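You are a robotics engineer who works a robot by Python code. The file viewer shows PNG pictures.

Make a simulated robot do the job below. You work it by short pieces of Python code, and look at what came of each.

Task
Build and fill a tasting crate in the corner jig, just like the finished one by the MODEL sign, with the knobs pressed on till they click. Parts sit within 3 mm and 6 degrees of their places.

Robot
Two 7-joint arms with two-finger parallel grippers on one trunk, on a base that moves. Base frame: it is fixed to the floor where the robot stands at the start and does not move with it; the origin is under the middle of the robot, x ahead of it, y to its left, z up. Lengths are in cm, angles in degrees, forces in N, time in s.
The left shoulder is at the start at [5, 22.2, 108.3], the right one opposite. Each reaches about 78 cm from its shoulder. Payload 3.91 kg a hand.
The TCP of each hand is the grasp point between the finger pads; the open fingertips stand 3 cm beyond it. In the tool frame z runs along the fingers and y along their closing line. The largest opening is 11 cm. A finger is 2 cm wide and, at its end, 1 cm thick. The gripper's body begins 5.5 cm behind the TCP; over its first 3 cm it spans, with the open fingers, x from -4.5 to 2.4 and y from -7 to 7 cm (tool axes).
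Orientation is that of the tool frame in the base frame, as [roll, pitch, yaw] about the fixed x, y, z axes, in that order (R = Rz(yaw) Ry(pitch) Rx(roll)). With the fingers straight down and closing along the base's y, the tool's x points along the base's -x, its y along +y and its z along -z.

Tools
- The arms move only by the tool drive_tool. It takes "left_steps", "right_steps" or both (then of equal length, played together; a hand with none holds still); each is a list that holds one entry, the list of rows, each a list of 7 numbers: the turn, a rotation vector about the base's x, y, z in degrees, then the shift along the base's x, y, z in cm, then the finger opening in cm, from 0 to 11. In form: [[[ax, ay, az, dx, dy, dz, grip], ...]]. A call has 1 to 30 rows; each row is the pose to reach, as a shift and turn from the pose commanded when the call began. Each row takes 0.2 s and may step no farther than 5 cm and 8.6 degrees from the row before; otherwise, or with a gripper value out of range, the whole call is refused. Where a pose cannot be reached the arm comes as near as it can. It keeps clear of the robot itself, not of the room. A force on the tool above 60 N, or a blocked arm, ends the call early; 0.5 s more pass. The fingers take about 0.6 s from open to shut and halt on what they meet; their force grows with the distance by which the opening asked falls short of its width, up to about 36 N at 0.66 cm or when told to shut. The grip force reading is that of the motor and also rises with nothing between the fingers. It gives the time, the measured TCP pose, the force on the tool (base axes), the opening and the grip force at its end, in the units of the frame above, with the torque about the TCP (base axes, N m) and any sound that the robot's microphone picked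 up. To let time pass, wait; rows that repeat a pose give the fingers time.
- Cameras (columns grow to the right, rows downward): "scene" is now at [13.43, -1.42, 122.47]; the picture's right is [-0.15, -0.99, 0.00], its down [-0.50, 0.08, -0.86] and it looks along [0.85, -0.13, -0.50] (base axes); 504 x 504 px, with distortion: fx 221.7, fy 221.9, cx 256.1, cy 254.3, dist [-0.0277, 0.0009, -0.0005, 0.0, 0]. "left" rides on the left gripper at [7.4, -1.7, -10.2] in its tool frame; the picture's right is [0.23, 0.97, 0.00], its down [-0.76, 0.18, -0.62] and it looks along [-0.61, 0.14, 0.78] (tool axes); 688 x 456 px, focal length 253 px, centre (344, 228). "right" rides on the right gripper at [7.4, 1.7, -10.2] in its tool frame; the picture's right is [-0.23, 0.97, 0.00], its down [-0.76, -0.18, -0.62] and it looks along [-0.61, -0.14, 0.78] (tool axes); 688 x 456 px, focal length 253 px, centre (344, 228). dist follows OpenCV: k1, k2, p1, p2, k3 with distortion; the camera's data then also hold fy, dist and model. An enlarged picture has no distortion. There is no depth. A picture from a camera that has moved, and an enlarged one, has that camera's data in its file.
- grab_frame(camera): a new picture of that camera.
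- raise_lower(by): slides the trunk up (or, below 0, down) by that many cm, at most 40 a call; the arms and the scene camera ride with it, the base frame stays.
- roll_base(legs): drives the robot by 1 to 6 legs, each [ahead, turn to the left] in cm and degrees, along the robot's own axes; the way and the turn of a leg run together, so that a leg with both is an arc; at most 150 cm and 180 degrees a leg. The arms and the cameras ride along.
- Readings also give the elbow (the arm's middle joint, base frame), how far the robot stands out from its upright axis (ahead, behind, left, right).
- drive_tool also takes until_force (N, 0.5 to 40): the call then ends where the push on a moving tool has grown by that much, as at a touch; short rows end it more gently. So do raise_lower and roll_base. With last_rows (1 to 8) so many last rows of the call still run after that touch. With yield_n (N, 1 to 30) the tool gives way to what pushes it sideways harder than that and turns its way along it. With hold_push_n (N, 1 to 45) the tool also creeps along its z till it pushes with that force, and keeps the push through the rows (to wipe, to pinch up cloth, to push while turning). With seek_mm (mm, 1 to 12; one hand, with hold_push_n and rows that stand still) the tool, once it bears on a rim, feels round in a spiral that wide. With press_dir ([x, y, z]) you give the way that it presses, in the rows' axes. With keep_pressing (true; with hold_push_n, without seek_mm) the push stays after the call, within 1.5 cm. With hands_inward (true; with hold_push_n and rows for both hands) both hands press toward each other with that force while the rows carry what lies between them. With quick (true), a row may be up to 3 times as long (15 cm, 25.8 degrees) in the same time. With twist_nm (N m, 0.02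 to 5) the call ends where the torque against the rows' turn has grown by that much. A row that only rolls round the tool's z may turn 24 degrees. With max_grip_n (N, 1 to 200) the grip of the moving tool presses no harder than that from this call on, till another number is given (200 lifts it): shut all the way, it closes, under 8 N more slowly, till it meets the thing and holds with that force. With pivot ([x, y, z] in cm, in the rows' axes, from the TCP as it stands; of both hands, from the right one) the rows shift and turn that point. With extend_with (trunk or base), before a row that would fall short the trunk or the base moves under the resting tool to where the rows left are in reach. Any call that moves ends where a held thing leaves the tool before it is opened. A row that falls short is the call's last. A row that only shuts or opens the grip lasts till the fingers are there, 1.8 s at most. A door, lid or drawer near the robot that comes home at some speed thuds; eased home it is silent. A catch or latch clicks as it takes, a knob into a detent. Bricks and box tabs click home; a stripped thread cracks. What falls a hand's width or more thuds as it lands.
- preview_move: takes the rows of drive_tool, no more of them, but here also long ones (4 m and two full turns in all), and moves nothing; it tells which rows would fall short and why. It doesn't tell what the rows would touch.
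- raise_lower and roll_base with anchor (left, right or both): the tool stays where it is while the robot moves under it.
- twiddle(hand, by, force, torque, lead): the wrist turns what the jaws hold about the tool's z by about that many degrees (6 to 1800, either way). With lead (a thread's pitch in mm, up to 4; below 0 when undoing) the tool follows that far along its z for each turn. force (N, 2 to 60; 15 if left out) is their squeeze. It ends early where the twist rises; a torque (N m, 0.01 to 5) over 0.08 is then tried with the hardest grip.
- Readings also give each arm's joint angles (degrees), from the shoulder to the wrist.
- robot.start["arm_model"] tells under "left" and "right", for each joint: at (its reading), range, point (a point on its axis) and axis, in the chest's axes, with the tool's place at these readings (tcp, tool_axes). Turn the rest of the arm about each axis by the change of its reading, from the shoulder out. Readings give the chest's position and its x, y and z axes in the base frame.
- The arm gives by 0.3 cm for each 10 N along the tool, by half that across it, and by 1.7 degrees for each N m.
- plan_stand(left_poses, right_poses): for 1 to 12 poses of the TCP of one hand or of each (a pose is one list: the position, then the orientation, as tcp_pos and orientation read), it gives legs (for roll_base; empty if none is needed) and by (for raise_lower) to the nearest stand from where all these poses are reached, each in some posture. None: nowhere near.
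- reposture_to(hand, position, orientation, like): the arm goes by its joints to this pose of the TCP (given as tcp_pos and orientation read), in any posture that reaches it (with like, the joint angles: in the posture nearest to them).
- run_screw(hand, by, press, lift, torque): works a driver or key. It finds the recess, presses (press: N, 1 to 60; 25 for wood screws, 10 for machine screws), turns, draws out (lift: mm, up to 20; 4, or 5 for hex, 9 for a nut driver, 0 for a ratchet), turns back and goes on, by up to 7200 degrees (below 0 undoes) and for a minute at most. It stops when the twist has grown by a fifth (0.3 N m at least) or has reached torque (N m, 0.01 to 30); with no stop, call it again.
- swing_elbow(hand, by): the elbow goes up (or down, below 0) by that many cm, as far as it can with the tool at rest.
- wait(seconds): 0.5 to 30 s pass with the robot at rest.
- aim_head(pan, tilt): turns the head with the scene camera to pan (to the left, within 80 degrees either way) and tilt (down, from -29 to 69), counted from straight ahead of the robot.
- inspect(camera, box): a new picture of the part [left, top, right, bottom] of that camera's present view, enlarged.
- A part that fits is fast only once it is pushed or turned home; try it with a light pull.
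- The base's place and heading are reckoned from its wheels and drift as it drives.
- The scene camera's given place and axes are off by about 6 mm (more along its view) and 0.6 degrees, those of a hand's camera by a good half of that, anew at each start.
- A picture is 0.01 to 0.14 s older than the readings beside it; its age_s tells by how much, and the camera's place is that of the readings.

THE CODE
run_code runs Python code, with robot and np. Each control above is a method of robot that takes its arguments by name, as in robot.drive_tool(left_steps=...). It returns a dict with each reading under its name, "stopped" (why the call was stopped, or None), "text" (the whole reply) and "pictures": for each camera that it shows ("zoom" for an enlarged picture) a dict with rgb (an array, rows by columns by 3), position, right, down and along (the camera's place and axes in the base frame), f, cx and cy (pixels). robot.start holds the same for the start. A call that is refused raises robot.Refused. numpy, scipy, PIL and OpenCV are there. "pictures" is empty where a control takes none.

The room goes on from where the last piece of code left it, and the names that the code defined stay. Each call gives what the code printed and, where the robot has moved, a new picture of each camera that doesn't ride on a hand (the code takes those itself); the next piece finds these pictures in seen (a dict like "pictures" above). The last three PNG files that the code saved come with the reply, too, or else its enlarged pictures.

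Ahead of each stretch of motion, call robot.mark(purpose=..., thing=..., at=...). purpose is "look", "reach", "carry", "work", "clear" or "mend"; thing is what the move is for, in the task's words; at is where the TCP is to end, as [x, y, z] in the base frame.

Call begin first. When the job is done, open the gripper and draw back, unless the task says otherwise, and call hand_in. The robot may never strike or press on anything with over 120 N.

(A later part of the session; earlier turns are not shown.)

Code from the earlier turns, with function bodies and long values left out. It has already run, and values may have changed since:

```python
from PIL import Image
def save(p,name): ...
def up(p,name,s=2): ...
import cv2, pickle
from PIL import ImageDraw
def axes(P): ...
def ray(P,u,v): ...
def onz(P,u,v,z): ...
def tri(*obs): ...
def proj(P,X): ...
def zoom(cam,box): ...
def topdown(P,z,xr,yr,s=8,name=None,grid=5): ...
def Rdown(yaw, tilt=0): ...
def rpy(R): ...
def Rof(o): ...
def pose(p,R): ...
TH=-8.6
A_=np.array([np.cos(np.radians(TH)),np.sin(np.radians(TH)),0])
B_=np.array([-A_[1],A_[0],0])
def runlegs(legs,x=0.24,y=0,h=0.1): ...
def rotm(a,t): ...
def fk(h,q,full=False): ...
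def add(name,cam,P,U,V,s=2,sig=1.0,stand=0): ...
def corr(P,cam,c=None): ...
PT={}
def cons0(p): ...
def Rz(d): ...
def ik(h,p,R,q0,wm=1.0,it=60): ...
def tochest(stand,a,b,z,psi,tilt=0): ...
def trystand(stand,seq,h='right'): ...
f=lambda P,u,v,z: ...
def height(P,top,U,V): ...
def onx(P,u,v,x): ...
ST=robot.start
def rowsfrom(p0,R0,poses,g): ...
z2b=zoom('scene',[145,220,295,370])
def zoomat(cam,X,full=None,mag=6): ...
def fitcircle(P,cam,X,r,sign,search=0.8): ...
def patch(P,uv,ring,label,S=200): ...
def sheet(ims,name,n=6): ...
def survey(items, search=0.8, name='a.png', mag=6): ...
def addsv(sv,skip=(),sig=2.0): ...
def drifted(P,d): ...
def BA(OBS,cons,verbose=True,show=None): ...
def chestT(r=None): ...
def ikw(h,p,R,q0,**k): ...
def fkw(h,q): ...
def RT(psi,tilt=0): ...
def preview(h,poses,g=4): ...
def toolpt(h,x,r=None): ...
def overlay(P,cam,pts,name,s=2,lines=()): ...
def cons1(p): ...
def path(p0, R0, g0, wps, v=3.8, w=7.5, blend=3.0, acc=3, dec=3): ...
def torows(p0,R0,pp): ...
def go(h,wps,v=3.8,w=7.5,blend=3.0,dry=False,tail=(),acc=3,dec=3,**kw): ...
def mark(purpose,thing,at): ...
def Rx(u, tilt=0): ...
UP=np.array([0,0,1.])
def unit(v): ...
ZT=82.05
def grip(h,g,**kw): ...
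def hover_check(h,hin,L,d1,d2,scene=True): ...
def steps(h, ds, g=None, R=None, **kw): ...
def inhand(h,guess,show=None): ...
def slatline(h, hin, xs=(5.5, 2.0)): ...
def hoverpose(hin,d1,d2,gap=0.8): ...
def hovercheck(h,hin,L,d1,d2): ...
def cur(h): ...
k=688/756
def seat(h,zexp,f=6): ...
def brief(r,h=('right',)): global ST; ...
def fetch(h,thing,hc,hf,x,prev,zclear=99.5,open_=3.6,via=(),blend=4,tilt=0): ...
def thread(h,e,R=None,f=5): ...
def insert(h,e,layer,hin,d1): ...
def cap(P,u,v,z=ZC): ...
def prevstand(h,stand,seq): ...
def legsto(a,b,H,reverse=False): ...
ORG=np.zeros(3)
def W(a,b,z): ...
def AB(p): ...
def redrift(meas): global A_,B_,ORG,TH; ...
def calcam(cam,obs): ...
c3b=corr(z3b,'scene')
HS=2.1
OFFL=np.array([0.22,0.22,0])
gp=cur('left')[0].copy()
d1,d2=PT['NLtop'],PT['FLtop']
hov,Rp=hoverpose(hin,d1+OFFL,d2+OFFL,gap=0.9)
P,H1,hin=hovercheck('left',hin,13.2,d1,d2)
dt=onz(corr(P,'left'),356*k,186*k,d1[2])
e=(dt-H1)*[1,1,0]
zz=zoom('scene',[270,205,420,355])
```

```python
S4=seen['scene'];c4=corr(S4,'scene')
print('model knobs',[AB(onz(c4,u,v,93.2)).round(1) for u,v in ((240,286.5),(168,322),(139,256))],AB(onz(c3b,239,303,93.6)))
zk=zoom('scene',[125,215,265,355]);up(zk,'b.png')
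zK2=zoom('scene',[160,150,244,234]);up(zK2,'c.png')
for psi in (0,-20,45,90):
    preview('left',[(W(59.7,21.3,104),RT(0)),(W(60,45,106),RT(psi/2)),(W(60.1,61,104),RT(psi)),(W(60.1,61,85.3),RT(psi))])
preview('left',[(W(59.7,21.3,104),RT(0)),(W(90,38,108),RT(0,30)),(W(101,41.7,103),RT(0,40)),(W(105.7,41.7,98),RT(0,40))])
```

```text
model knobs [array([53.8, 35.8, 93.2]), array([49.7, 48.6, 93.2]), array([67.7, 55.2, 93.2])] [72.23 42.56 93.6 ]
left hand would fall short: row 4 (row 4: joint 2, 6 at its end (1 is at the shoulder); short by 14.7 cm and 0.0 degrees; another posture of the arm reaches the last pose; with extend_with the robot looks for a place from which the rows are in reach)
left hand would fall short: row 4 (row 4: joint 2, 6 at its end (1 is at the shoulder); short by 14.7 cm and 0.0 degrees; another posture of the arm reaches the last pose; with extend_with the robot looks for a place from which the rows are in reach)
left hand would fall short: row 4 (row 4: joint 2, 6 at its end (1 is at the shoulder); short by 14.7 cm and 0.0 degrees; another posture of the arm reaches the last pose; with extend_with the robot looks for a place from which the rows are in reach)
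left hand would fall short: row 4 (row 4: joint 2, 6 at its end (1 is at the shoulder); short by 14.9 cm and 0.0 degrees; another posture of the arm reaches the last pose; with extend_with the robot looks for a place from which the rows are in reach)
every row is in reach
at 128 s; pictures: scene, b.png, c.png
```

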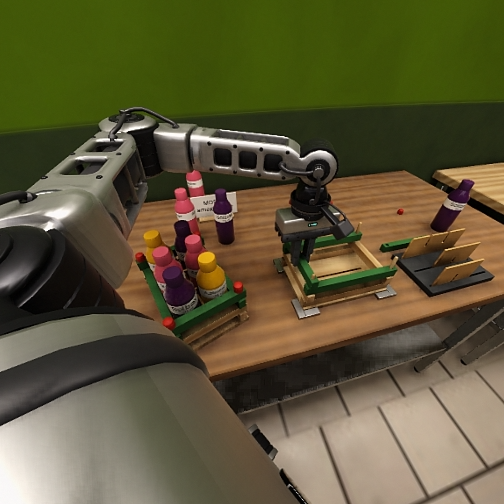

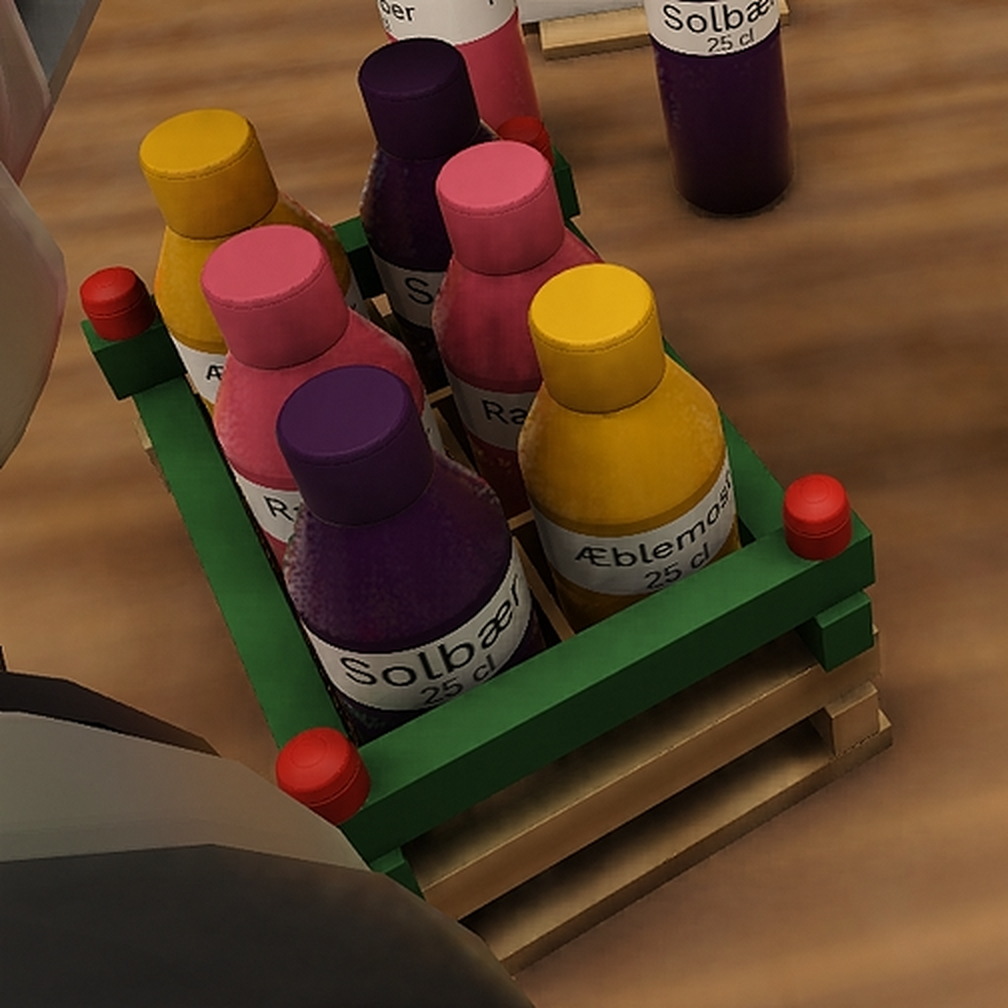

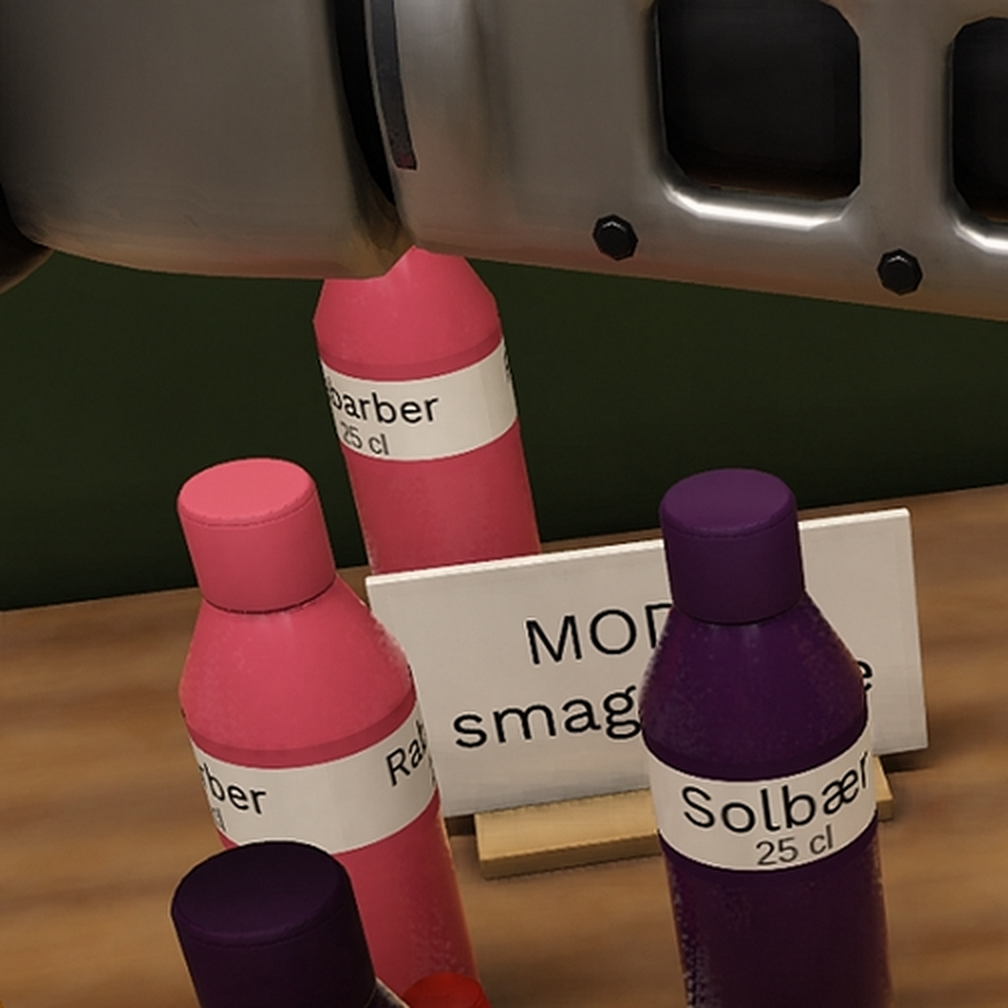

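```python
ZC=98.3
def capgrasp(c,psi,t,cx=None):
    # c: centre of the cap's top; returns TCP and orientation
    R=RT(psi,t);f=R[:,2];hd=Rz(psi+TH)@np.array([1.,0,0]);s=np.sin(np.radians(t))
    cx=min(0.6,1.3*s) if cx is None else cx
    C=np.array(c,float)+hd*cx+UP*(-2.25+s)
    return C-3*f,R
cK2=W(105.7,41.7,ZC)
gK,RK=capgrasp(cK2,0,35);pre=gK-RK[:,2]*3+UP*3.5
p,R=cur('left')
mark('clear','short green slat',p+UP*8);grip('left',3.4)
mark('reach','far pink bottle',gK)
go('left',[(p*[1,1,0]+UP*107,None,None),(W(85,36,109),RT(0,25),6),(pre,RK,6.5)],blend=6)
L5=robot.grab_frame(camera='left')['pictures']['left'];overlay(L5,'left',[cK2],'b.png')
th=np.linspace(0,2*np.pi,40);CIRC=np.c_[np.cos(th),np.sin(th),0*th]
zc1=zoomat('left',cK2,mag=3);zc2=zoomat('scene',cK2,mag=10)
overlay(zc1,'left',[cK2],'c.png',1,[cK2+1.45*CIRC]);overlay(zc2,'scene',[cK2],'a.png',1,[cK2+1.45*CIRC,cK2+1.45*CIRC-UP*2.5])
```

```text
t 128.1 stopped=None base=[23.81, 41.71, -66.0] chestz=113.2
 left F [0.6, 0.4, 0.2] T [0.02, -0.03, -0.01] w 3.38 gf 0.0 q [95.0, 57.0, -98.0, 110.0, -88.0, 86.0, -68.0] elbow [ 69.  48. 114.]
t 132.1 stopped=None base=[23.81, 41.71, -66.0] chestz=113.2
 left F [-0.1, 0.9, 0.2] T [0.03, 0.01, 0.02] w 6.47 gf 0.1 q [107.0, 74.0, -97.0, 52.0, -114.0, 72.0, -140.0] elbow [ 68.  57. 116.]
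   err [0.01 0.   0.07] [ 0.1  -0.19  0.06] AB [102.87  41.7  105.11]
at 132 s; pictures: scene, b.png, c.png, a.png
```

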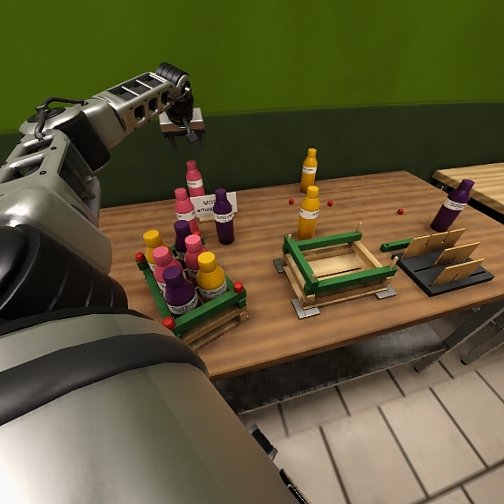

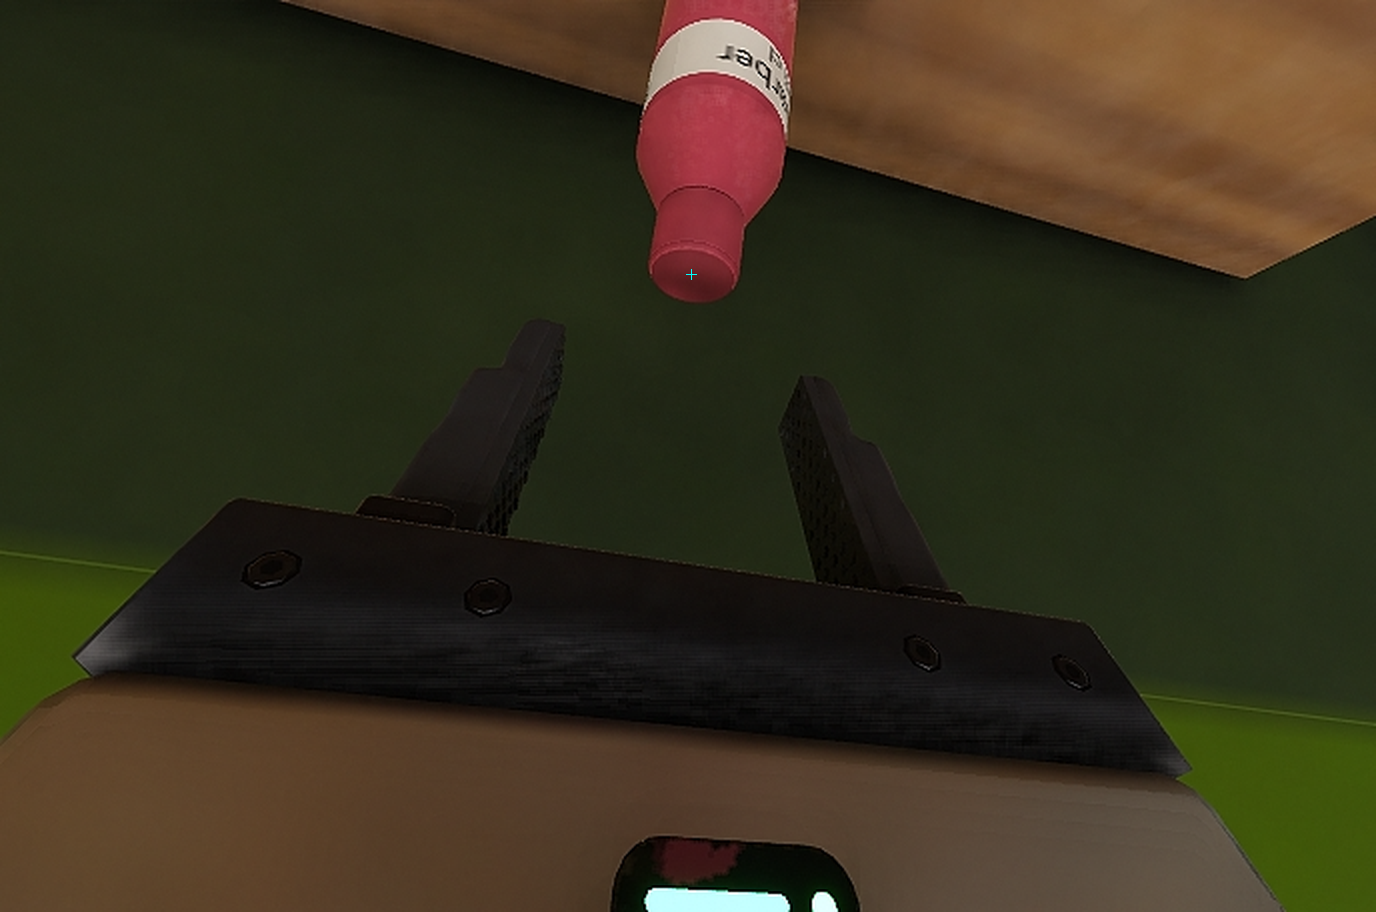

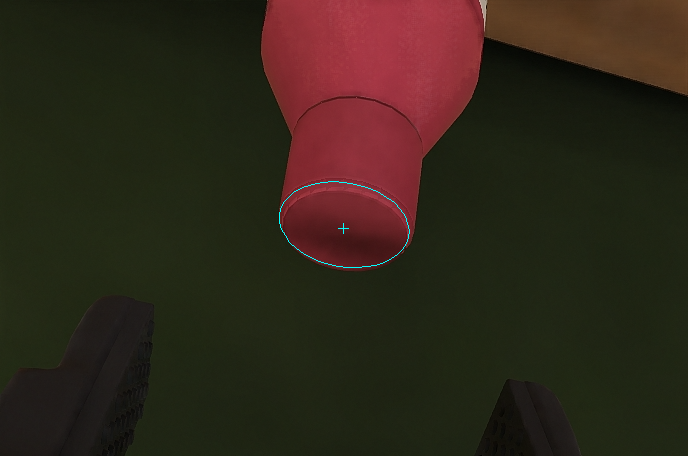

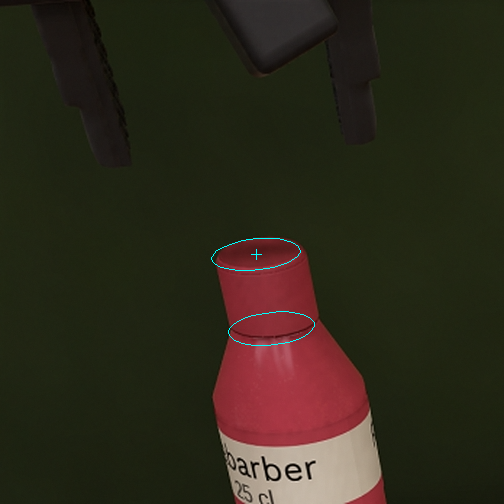

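```python
def capgrasp(c,psi,t,cx=None):
    R=RT(psi,t);f=R[:,2];hd=Rz(psi+TH)@np.array([1.,0,0]);s=np.sin(np.radians(t))
    cx=min(0.6,1.3*s) if cx is None else cx
    C=np.array(c,float)+hd*cx+UP*(-2.1+s)
    return C-3*f,R
cK2=onz(corr(zc1,'left'),346,230,ZC);print(AB(cK2))
gK,RK=capgrasp(cK2,0,35)
go('left',[(gK,RK,5)],v=2.5)
grip('left',0)
p,R=cur('left');capin={'left':(R.T@(cK2-p),R.T@UP)};print(capin)
zc1=zoomat('left',cK2,mag=2);overlay(zc1,'left',[cK2],'c.png',1,[cK2+1.5*CIRC,cK2+1.5*CIRC-UP*2.3,cK2+2.55*CIRC-UP*5.5])
mark('carry','far pink bottle',W(62.6,11.6,100))
go('left',[(p+UP*3,None,None)],v=2)
zc1=zoomat('left',cK2+3*UP,mag=2);p2,R2_=cur('left');c_=p2+R2_@capin['left'][0];overlay(zc1,'left',[c_],'b.png',1,[c_+1.5*CIRC,c_+1.5*CIRC-UP*2.3,c_+2.55*CIRC-UP*5.5])
```

```text
[105.74  41.76  98.3 ]
t 133.9 stopped=None base=[23.81, 41.71, -66.0] chestz=113.2
 left F [-0.3, 0.1, 0.4] T [-0.04, 0.02, 0.01] w 5.09 gf 0.1 q [97.0, 72.0, -98.0, 45.0, -109.0, 62.0, -141.0] elbow [ 69.  56. 114.]
   err [-0.    0.03 -0.18] [ 0.15 -0.13 -0.08] AB [104.62  41.78  99.05]
t 134.7 stopped=None base=[23.81, 41.71, -66.0] chestz=113.2
 left F [0.1, 1.1, 0.1] T [-0.02, 0.03, 0.01] w 2.93 gf 36.5 q [97.0, 72.0, -98.0, 45.0, -109.0, 62.0, -141.0] elbow [ 69.  56. 114.]
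{'left': (array([-0.49, -0.01,  1.27]), array([-0.58,  0.  , -0.82]))}
t 136.0 stopped=None base=[23.81, 41.71, -66.0] chestz=113.2
 left F [0.2, 1.1, -2.6] T [-0.03, 0.04, 0.0] w 2.93 gf 36.0 q [101.0, 72.0, -97.0, 46.0, -111.0, 66.0, -143.0] elbow [ 68.  56. 115.]
   err [-0.12  0.18  0.08] [0.02 0.17 0.12] AB [104.47  41.93 102.14]
at 136 s; pictures: scene, c.png, b.png
```

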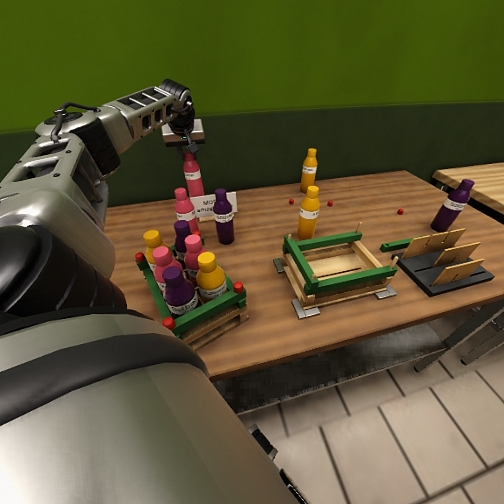

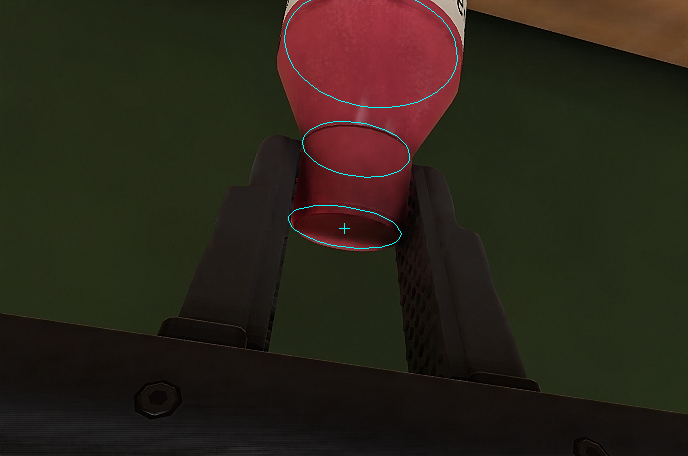

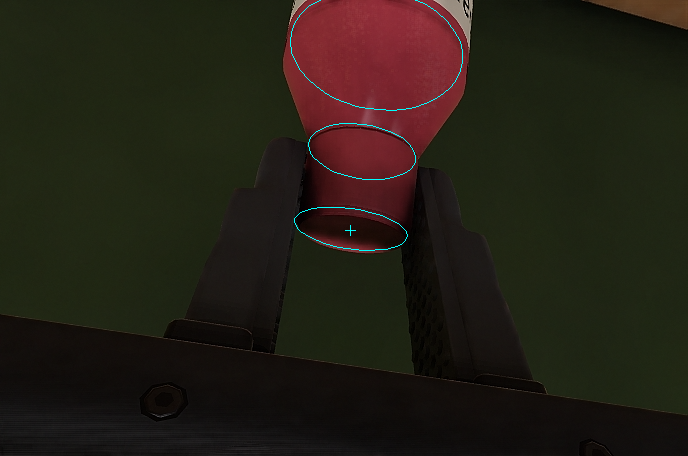

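```python
c,Rc=chestT();parkL=c+Rc@np.array([40,40,0]);parkL[2]=119.5;print(AB(parkL))
wps=[(W(102.5,42,113),None,None),(W(95,41,119.5),RT(-8,35),None),(parkL,RT(-50,35),None)]
go('left',wps,blend=5,v=3.2,w=6)
legs=legsto(16.3,1.0,0);print(legs)
r=robot.roll_base(legs=legs);brief(r,('left','right'));print(AB([*r['robot x, y, heading'][:2],0]),r['robot x, y, heading'][2]-TH)
r=robot.aim_head(pan=0,tilt=42);brief(r,())
```

```text
[ 72.02  30.41 119.5 ]
t 139.8 stopped=None base=[23.81, 41.71, -66.0] chestz=113.3
 left F [0.1, 0.6, -2.5] T [0.04, -0.01, 0.0] w 2.93 gf 35.6 q [123.0, 80.0, -81.0, 111.0, -92.0, 100.0, -141.0] elbow [ 67.  61. 118.]
   err [ 0.07 -0.19 -0.1 ] [-0.02  0.06 -0.02] AB [ 72.1   30.23 119.4 ]
[[0, -30.958958033230346], [44.225485696295216, 0], [0, 90.9032695328574]]
t 147.9 stopped=None base=[19.97, -1.34, -4.2] chestz=113.3
 left F [0.1, 0.4, -2.5] T [-0.02, 0.04, -0.01] w 2.93 gf 35.2 q [123.0, 80.0, -81.0, 111.0, -92.0, 100.0, -141.0] elbow [ 26.  53. 118.]
 right F [0.3, 0.6, 0.6] T [0.0, -0.01, -0.01] w 3.6 gf 0.0 q [105.0, 57.0, -80.0, 111.0, -73.0, 108.0, 29.0] elbow [ 41. -43. 118.]
[17.72  2.01  0.  ] 1.855688500372982
t 149.4 stopped=None base=[19.97, -1.34, -4.2] chestz=113.3
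at 149 s; pictures: scene
```

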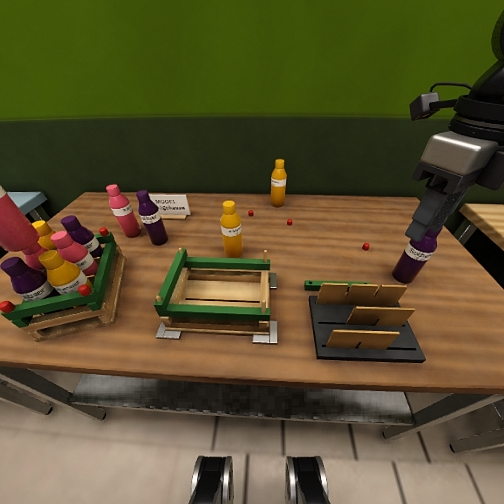

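```python
z5a=zoom('scene',[150,230,290,370]);z5b=zoom('scene',[295,230,435,370])
overlay(z5a,'scene',[PT[n] for n in ['NRtop','NLtop','FLtop','FRtop']],'b.png');overlay(z5b,'scene',[PT[n] for n in ['gSBl','gSBr','dLl','dLr','dMl','dMr','dFl','dFr','rackl','rackr']],'c.png')
```

```text
at 149 s; pictures: b.png, c.png
```

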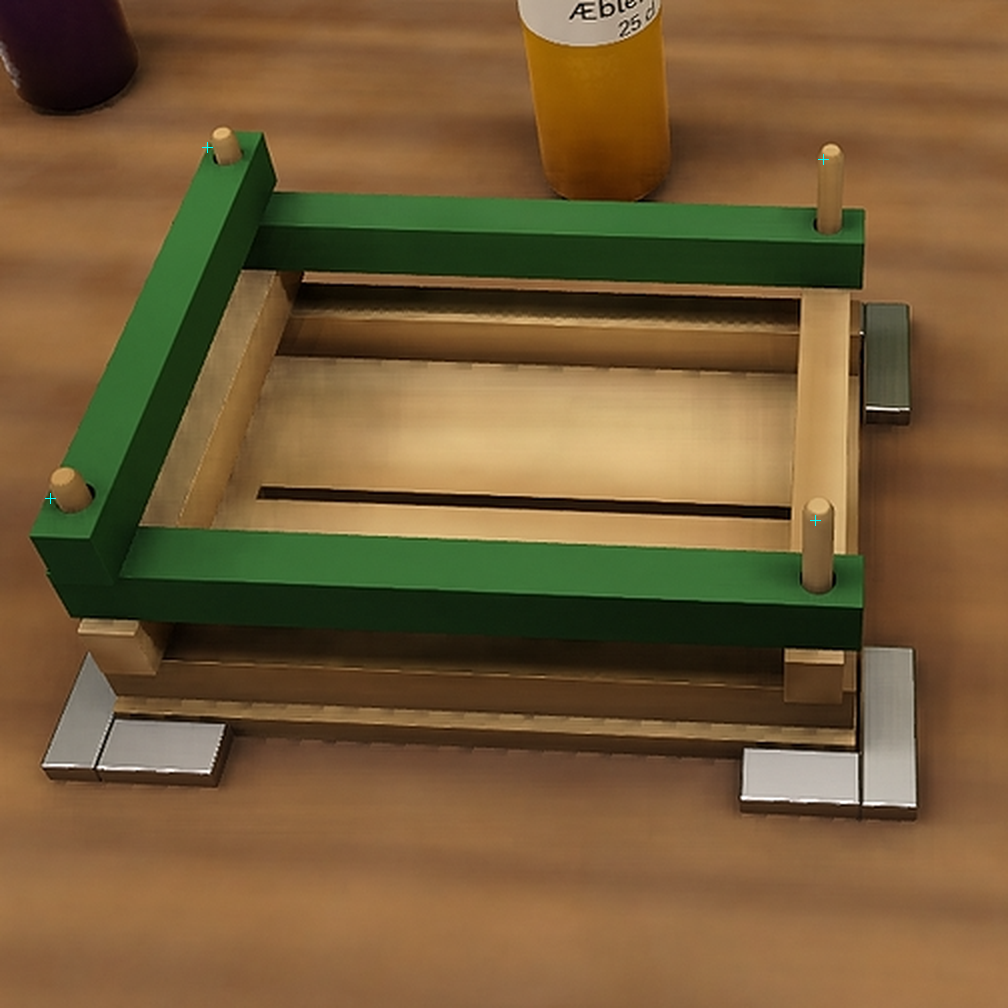

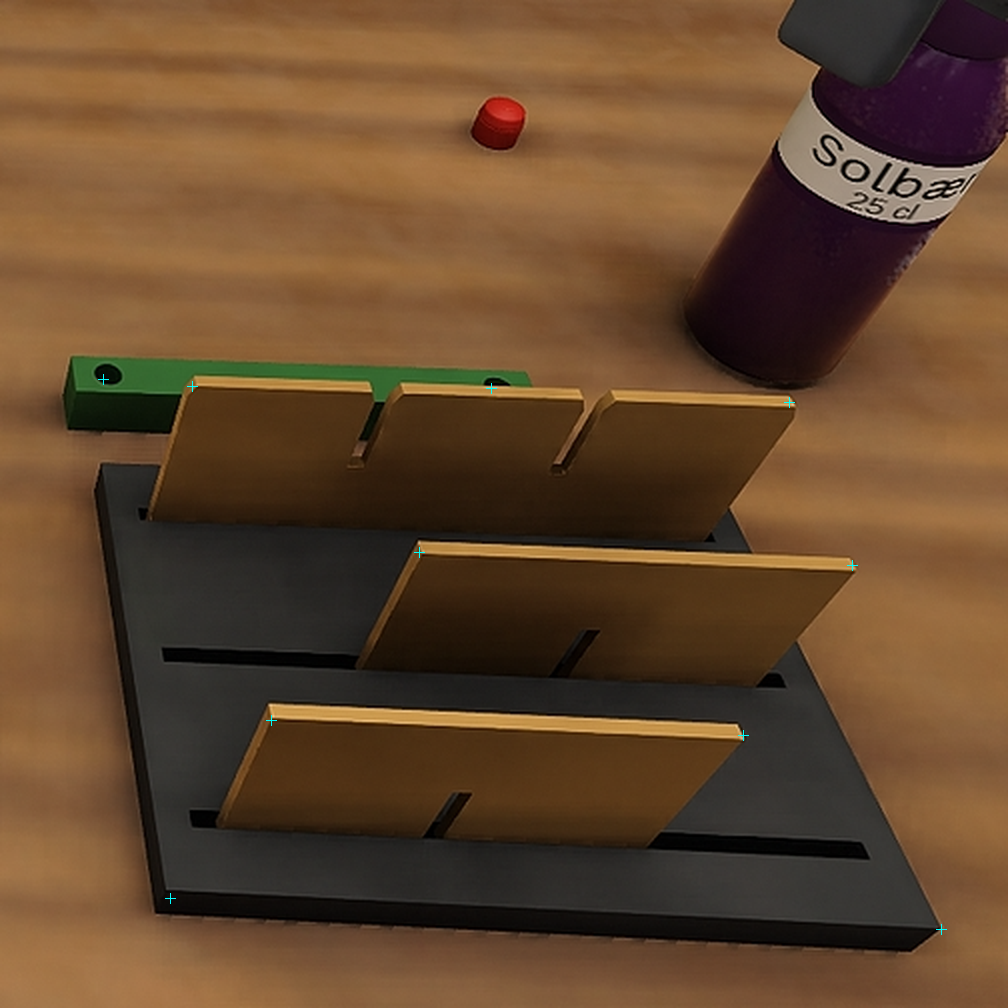

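```python
c5=corr(z5a,'scene');c5b=corr(z5b,'scene')
m={n:onz(c5,u/2,v/2,PT[n][2]) for n,u,v in [('FLtop',222,132),('FRtop',833,150),('NLtop',64,475),('NRtop',819,506)]}
m['gSBl']=onz(c5b,108/2,374/2,84.16)
redrift(m)
svC=survey([('scene',n,PT[n]) for n in ['NRtop','NLtop','FLtop','FRtop','gSBl']],0.25)
for n in ['dLl','dLr','dMl','dMr','dFl','dFr','rackl','rackr','groL','gSBl','gSBr']: print(n,AB(PT[n]))
def ona(P,U,V,a,s=2):
    o,d=ray(P,U/s,V/s);return AB(o+d*(a-(o-ORG)@A_)/(d@A_))
aL=AB(PT['dLl'])[0]-.17;aF=AB(PT['dFl'])[0]-.17;aM=AB(PT['dMl'])[0]-.17
print('long front face',[ona(c5b,u,v,aL) for u,v in ((196,388),(371,393),(402,396),(583,402),(611,404),(793,409),(348,466),(363,467),(552,474),(566,474),(150,521),(710,541))])
print('front face',[ona(c5b,u,v,aF) for u,v in ((270,718),(744,738),(452,793),(471,794),(217,828),(649,848))])
print('top thickness',AB(onz(c5b,135,352,89.55)),AB(onz(c5b,135,359,89.55)))
R5=robot.grab_frame(camera='right')['pictures']['right'];up(R5,'b.png')
```

```text
drift [-0.88  0.5   0.73] res {'FLtop': [-0.02, -0.03], 'FRtop': [-0.03, 0.04], 'NLtop': [0.01, 0.02], 'NRtop': [0.01, 0.01], 'gSBl': [0.02, -0.05]}
base AB [17.29  1.52  0.  ] H 2.7343493358420066
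scene NRtop at [55.39 -5.04 92.94] d [-0.02  0.  ] r 0.26 sc 0.44
scene NLtop at [57.84 14.01 92.94] d [-0.04  0.01] r 0.29 sc 0.54
scene FLtop at [70.91 12.32 92.95] d [-0.06  0.01] r 0.28 sc 0.49
scene FRtop at [68.52 -6.72 92.95] d [0.02 0.01] r 0.28 sc 0.56
scene gSBl at [ 65.94 -17.54  84.16] d [-0.05  0.04] r 0.44 sc 1.02
dLl [59.52 -9.91 90.37]
dLr [ 59.34 -26.89  90.37]
dMl [ 54.48 -15.18  89.64]
dMr [ 54.38 -26.57  89.63]
dFl [ 49.52 -10.13  89.64]
dFr [ 49.43 -21.54  89.64]
rackl [47.58 -8.39 83.64]
rackr [ 47.38 -28.26  83.64]
groL [59.84 20.36 83.07]
gSBl [64.93 -9.04 84.16]
gSBr [ 64.84 -22.24  84.16]
long front face [array([59.35, -9.88, 90.21]), array([ 59.35, -14.92,  90.23]), array([ 59.35, -15.84,  90.14]), array([ 59.35, -21.01,  90.12]), array([ 59.35, -21.82,  90.07]), array([ 59.35, -26.95,  90.1 ]), array([ 59.35, -15.17,  86.73]), array([ 59.35, -15.63,  86.71]), array([ 59.35, -21.32,  86.67]), array([ 59.35, -21.73,  86.69]), array([59.35, -9.72, 83.51]), array([ 59.35, -27.33,  83.47])]
front face [array([ 49.35, -10.1 ,  89.61]), array([ 49.35, -21.57,  89.55]), array([ 49.35, -15.6 ,  86.09]), array([ 49.35, -16.09,  86.08]), array([ 49.35, -10.04,  83.5 ]), array([ 49.35, -21.67,  83.41])]
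top thickness [ 49.76 -10.2   89.55] [ 49.38 -10.12  89.55]
at 149 s; pictures: a.png, b.png
```

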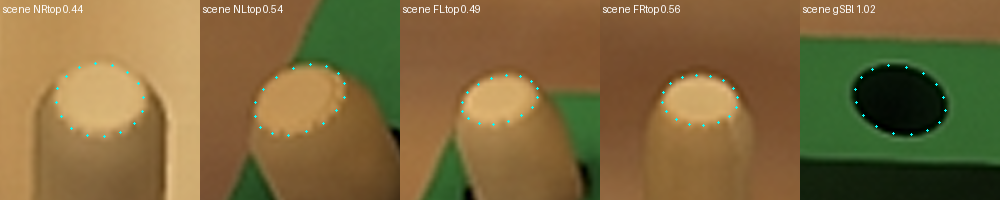

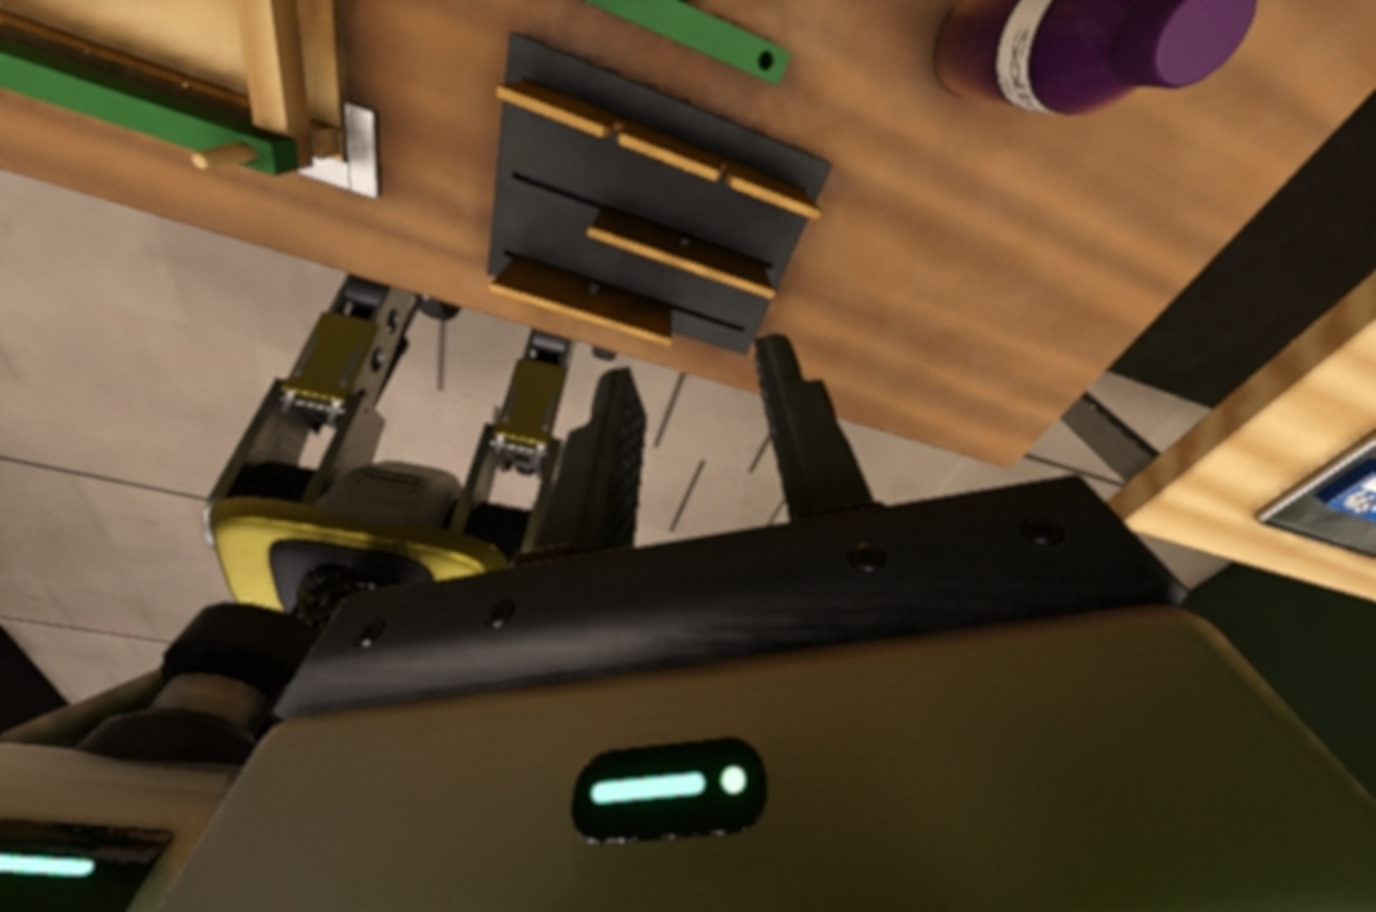

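```python
def rect(P,cam,z,ar,br,s,name,tick=1):
    Q=corr(P,cam);aa=np.arange(ar[1],ar[0],-1/s)-.5/s;bb=np.arange(br[1],br[0],-1/s)-.5/s
    A,B=np.meshgrid(aa,bb,indexing='ij');X=ORG+A.ravel()[:,None]*A_+B.ravel()[:,None]*B_+UP*z
    uv=proj(Q,X).reshape(A.shape+(2,)).astype(np.float32)-.5
    im=cv2.remap(P['rgb'],uv[...,0],uv[...,1],cv2.INTER_CUBIC);I=Image.fromarray(im);d=ImageDraw.Draw(I)
    for a in np.arange(np.ceil(ar[0]/tick)*tick,ar[1],tick): r=(ar[1]-a)*s;d.line([(0,r),(10,r)],fill='cyan');d.text((12,r-5),'%g'%a,fill='cyan')
    for b in np.arange(np.ceil(br[0]/tick)*tick,br[1],tick): c=(br[1]-b)*s;d.line([(c,0),(c,10)],fill='cyan');d.text((c-8,12),'%g'%b,fill='cyan')
    if name: I.save(name)
    return I
def vstack(ims,name):
    I=Image.new('RGB',(max(m.width for m in ims),sum(m.height+4 for m in ims)));y=0
    for m in ims: I.paste(m,(0,y));y+=m.height+4
    I.save(name)
ims=[]
for b0 in (-13.5,-23):
    P=zoomat('right',W(59.4,b0,90.3));ims.append(rect(P,'right',90.3,(58.3,60.5),(b0-5,b0+5),130,None))
for b0 in (16.5,7):
    P=zoomat('scene',W(59.6,b0,83.1),mag=8);ims.append(rect(P,'scene',83.1,(58.5,60.7),(b0-5,b0+5),130,None))
vstack(ims,'a.png')
rect(z2b,'scene',83.1,(58,61),(0,24),50,None)
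cz=corr(z2b,'scene');print('groove length',np.linalg.norm(onz(cz,354/2,447/2,83.1)-onz(cz,823/2,484/2,83.1)))
print([ (n,AB(PT[n])) for n in ['NRtop','NLtop','FLtop','FRtop']])
```

```text
groove length 17.463639242130178
[('NRtop', array([52.93,  2.12, 92.94])), ('NLtop', array([53.07, 21.32, 92.94])), ('FLtop', array([66.27, 21.23, 92.95])), ('FRtop', array([66.12,  2.02, 92.95]))]
at 149 s; pictures: a.png
```

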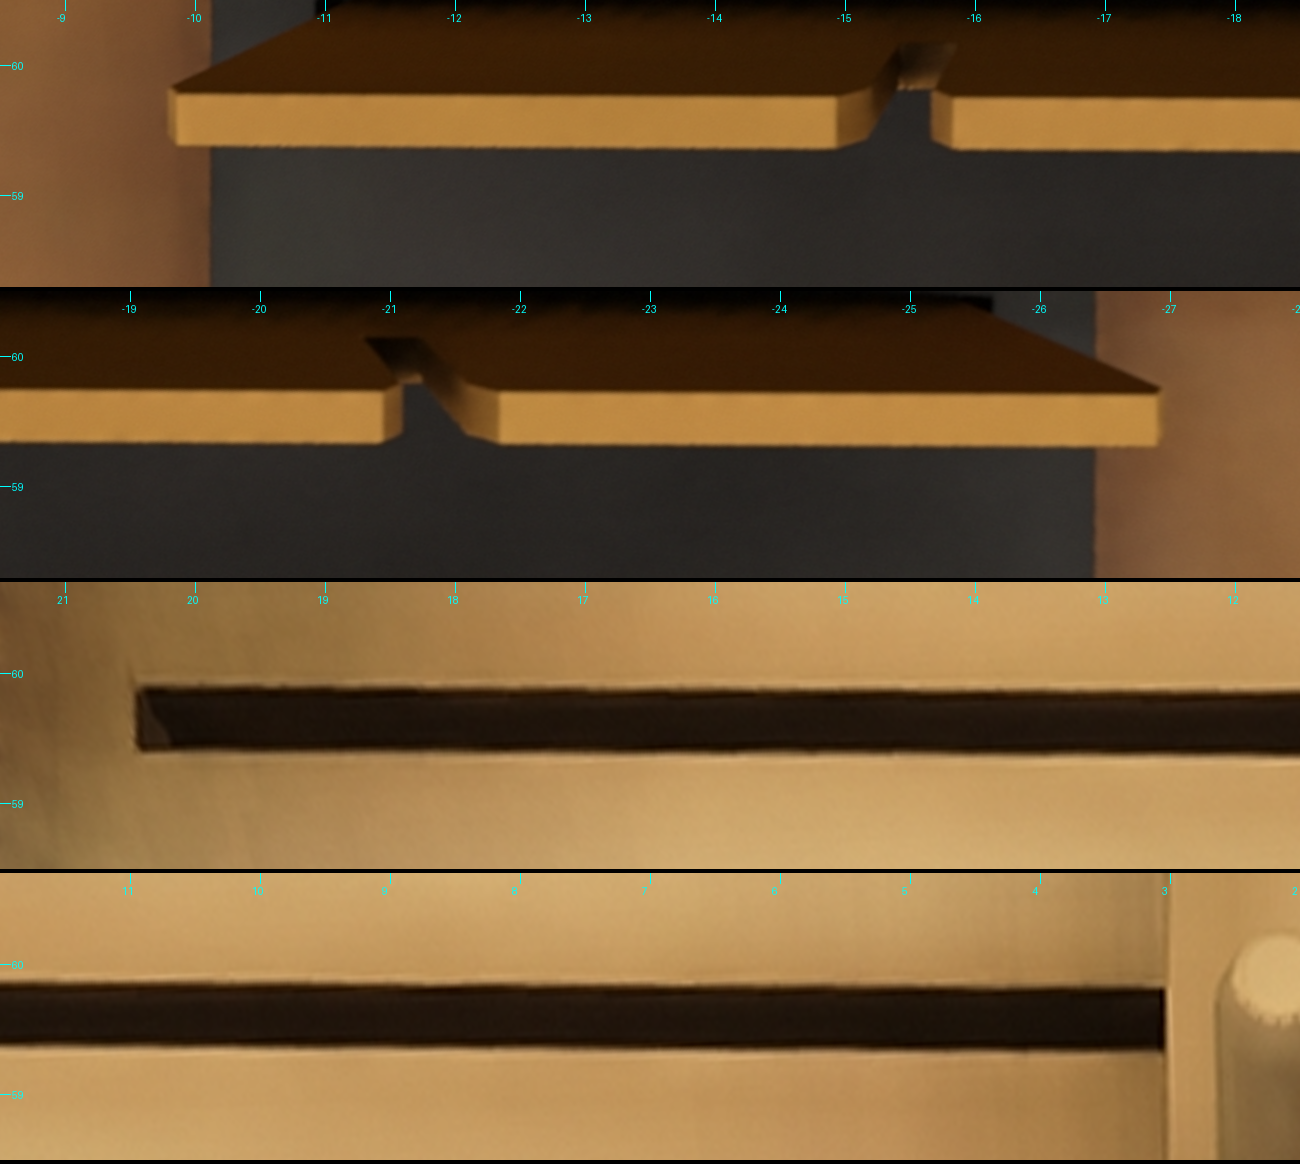

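```python
ZDL=90.25
e1,e2=W(59.58,-9.86,ZDL),W(59.51,-26.93,ZDL);u=unit(e1-e2);cD=(e1+e2)/2
g=cD+1.2*u+UP*1.0;Rg=Rx(u)
mark('reach','long divider',g)
go('right',[(g+UP*7,Rg,2.6),(g+UP*3.5,None,None)],blend=2)
def toolrect(h,z,xr,yr,s,name=None,mag=None,P=None):
    # picture of the plane tool-z = z, x to the left, y downward
    p,R=cur(h);ctr=p+R@np.array([np.mean(xr),np.mean(yr),z])
    if P is None:
        F=robot.grab_frame(camera=h)['pictures'][h]
        uv=proj(corr(F,h),[p+R@np.array([x,y,z]) for x in xr for y in yr]);l,t=np.maximum(uv.min(0)-3,0);r_,b_=np.minimum(uv.max(0)+3,[688,456])
        P=zoom(h,[l,t,r_,b_])
    xx=np.arange(xr[1],xr[0],-1/s)-.5/s;yy=np.arange(yr[0],yr[1],1/s)+.5/s
    Y,X=np.meshgrid(yy,xx,indexing='ij');Q=p+np.c_[X.ravel(),Y.ravel(),np.full(X.size,z)]@R.T
    uv=proj(corr(P,h),Q).reshape(X.shape+(2,)).astype(np.float32)-.5
    I=Image.fromarray(cv2.remap(P['rgb'],uv[...,0],uv[...,1],cv2.INTER_CUBIC));d=ImageDraw.Draw(I)
    for x in np.arange(np.ceil(xr[0]),xr[1]): c=(xr[1]-x)*s;d.line([(c,0),(c,10)],fill='cyan');d.text((c-4,12),'%g'%x,fill='cyan');d.line([(c-3,-yr[0]*s),(c+3,-yr[0]*s)],fill='cyan')
    for y in np.arange(np.ceil(yr[0]*2)/2,yr[1],.5): r=(y-yr[0])*s;d.line([(0,r),(10,r)],fill='cyan');d.text((12,r-5),'%g'%y,fill='cyan')
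    if name: I.save(name)
    return I
p,R=cur('right');zt=p[2]-ZDL
vstack([toolrect('right',zt,(2,8.5),(-1,1),200),toolrect('right',zt,(-5,2),(-1,1),186)],'a.png')
R6=robot.grab_frame(camera='right')['pictures']['right'];up(R6,'b.png')
```

```text
t 152.1 stopped=None base=[19.97, -1.34, -4.2] chestz=113.2
 right F [0.5, 0.2, 0.3] T [-0.01, 0.01, 0.0] w 2.61 gf 0.0 q [90.0, 51.0, -89.0, 110.0, -90.0, 91.0, -28.0] elbow [ 44. -41. 113.]
   err [ 0.12  0.09 -0.09] [-0.18  0.08  0.08] AB [ 59.66 -17.09  94.66]
at 152 s; pictures: scene, a.png, b.png
```

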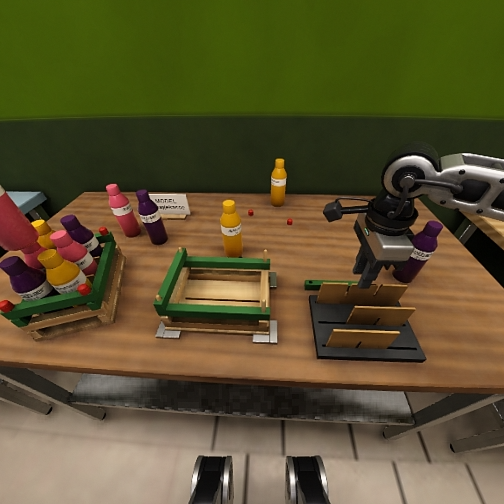

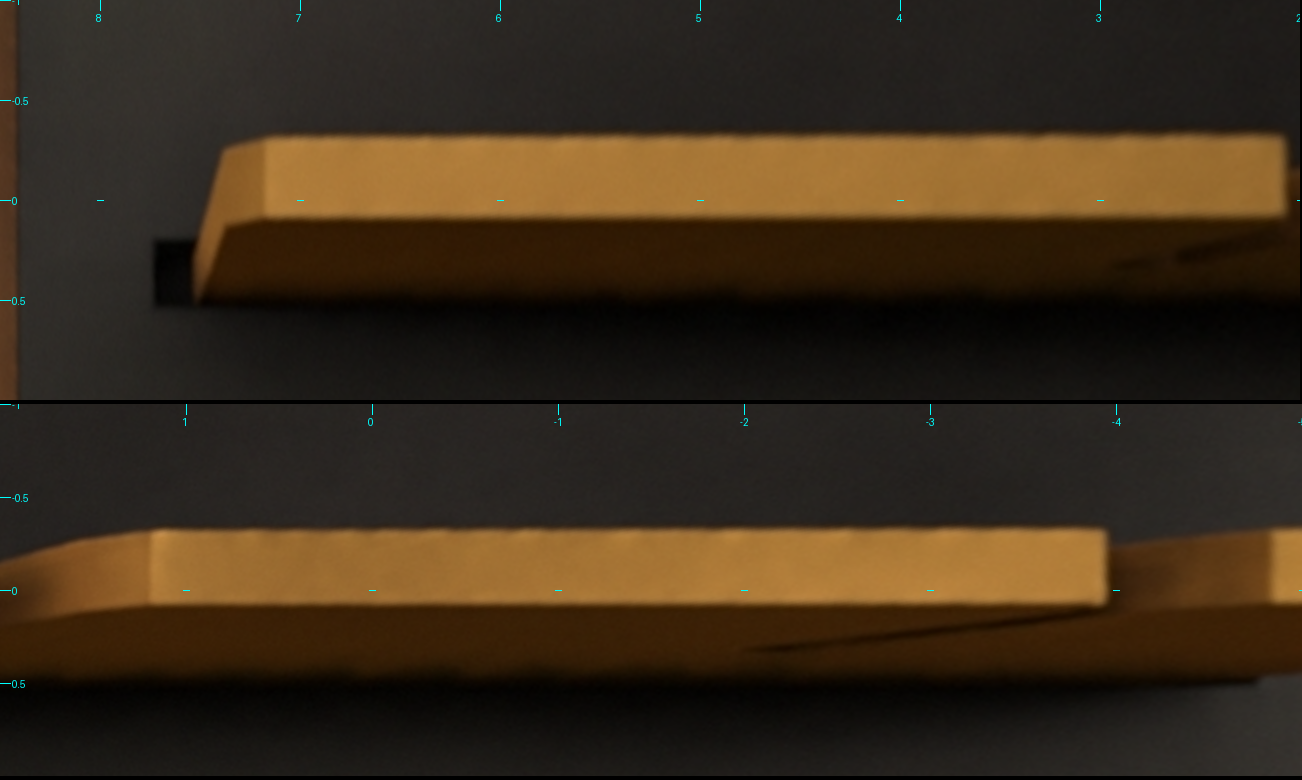

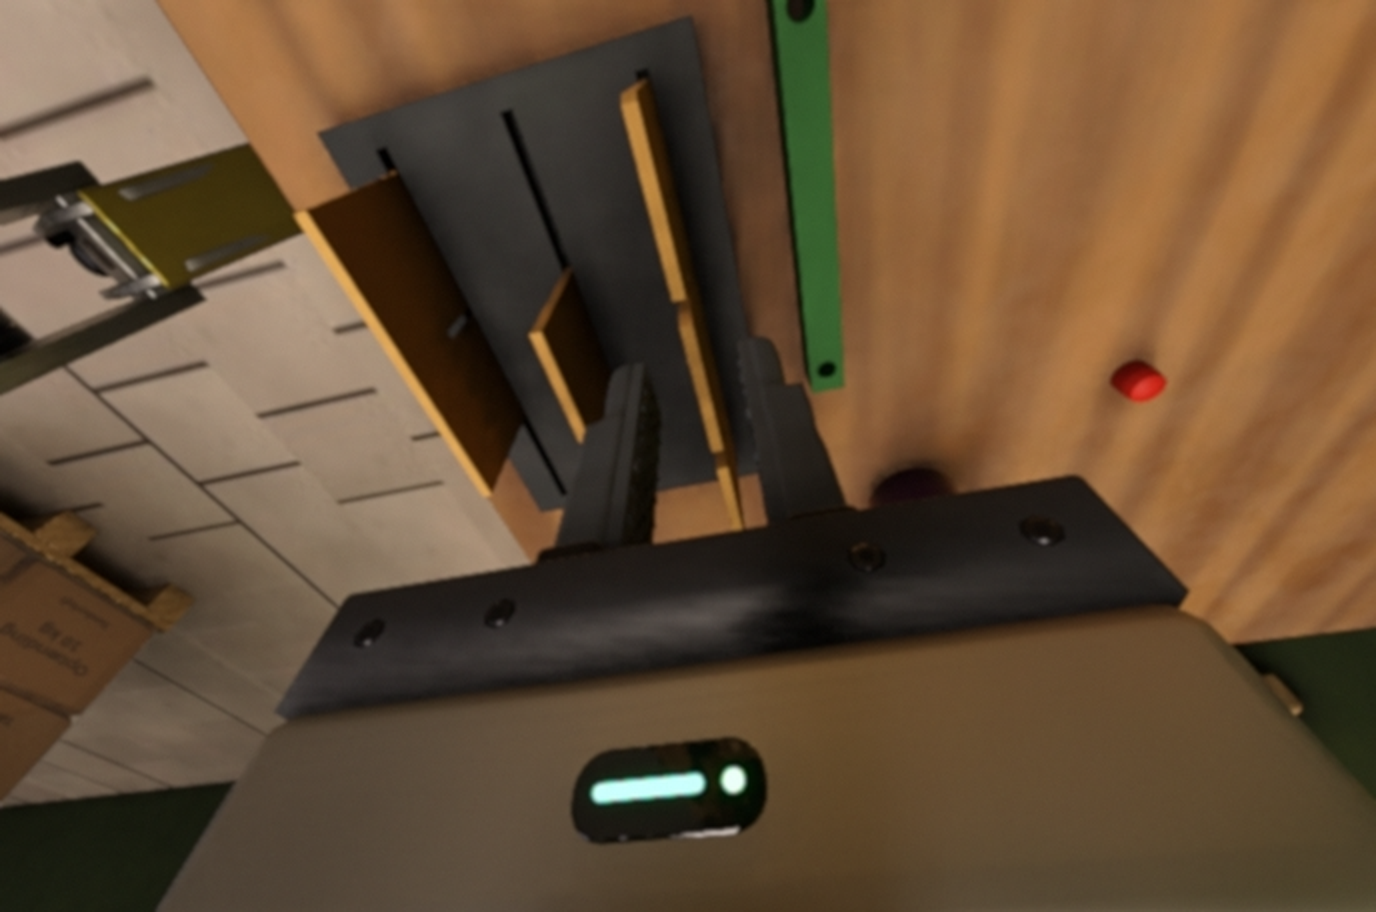

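```python
p,R=cur('right');g=p+R@np.array([-0.15,-0.12,0]);g[2]=ZDL+1.0
go('right',[(g,None,None)],v=2)
grip('right',0)
gp,R=cur('right');zt=gp[2]-ZDL;print('top at tool z',zt)
# jig frame
def jig():
    D=np.array([PT[n] for n in ['NRtop','NLtop','FLtop','FRtop']]);c=D.mean(0)
    ub=unit((D[1]+D[2]-D[0]-D[3])*[1,1,0]);return c*[1,1,0],np.cross(ub,UP),ub
JC,JA,JB=jig();print(AB(JC))
hov=JC+1.25*JB+UP*101.0;Rp=Rx(JB)
mark('carry','long divider',JC+1.25*JB+UP*91)
go('right',[(gp+UP*2.5,None,None)],v=1.5)
print(ST['right_force'])
go('right',[(gp*[1,1,0]+UP*104,None,None),(hov*[1,1,0]+UP*104,Rp,None),(hov,None,None)],blend=3)
z6=zoom('scene',[160,190,300,330]);up(z6,'c.png')
vstack([toolrect('right',zt,(2,8.5),(-1,1),200),toolrect('right',zt,(-5,2),(-1,1),186)],'a.png')
R6=robot.grab_frame(camera='right')['pictures']['right'];up(R6,'b.png')
```

```text
t 153.2 stopped=None base=[19.97, -1.34, -4.2] chestz=113.2
 right F [-0.2, 1.1, 0.1] T [0.0, 0.01, -0.02] w 2.61 gf 0.1 q [86.0, 51.0, -91.0, 110.0, -94.0, 88.0, -28.0] elbow [ 44. -41. 112.]
   err [-0.01 -0.2   0.02] [-0.15  0.02 -0.12] AB [ 59.55 -17.43  91.27]
t 153.8 stopped=None base=[19.97, -1.34, -4.2] chestz=113.2
 right F [1.9, -1.5, -0.6] T [-0.04, -0.18, -0.05] w 0.28 gf 35.7 q [86.0, 51.0, -91.0, 110.0, -94.0, 87.0, -28.0] elbow [ 44. -41. 112.]
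top at tool z 0.9011903512804622
[59.6  11.67  0.  ]
t 154.9 stopped=None base=[19.97, -1.34, -4.2] chestz=113.2
 right F [0.7, -0.4, -0.8] T [-0.04, 0.0, 0.01] w 0.28 gf 35.8 q [88.0, 51.0, -89.0, 111.0, -91.0, 91.0, -28.0] elbow [ 44. -42. 113.]
   err [ 0.02 -0.02  0.02] [0.06 0.14 0.01] AB [ 59.62 -17.25  93.67]
[0.7, -0.4, -0.8]
t 158.2 stopped=None base=[19.97, -1.34, -4.2] chestz=113.1
 right F [0.6, -0.1, 0.0] T [0.0, 0.0, -0.03] w 0.28 gf 35.6 q [98.0, -4.0, -86.0, 72.0, -84.0, 95.0, -10.0] elbow [ 52. -15. 117.]
   err [-0.31  0.08 -0.04] [ 0.13 -0.32  0.03] AB [ 59.29  12.96 100.96]
at 158 s; pictures: scene, c.png, a.png, b.png
```

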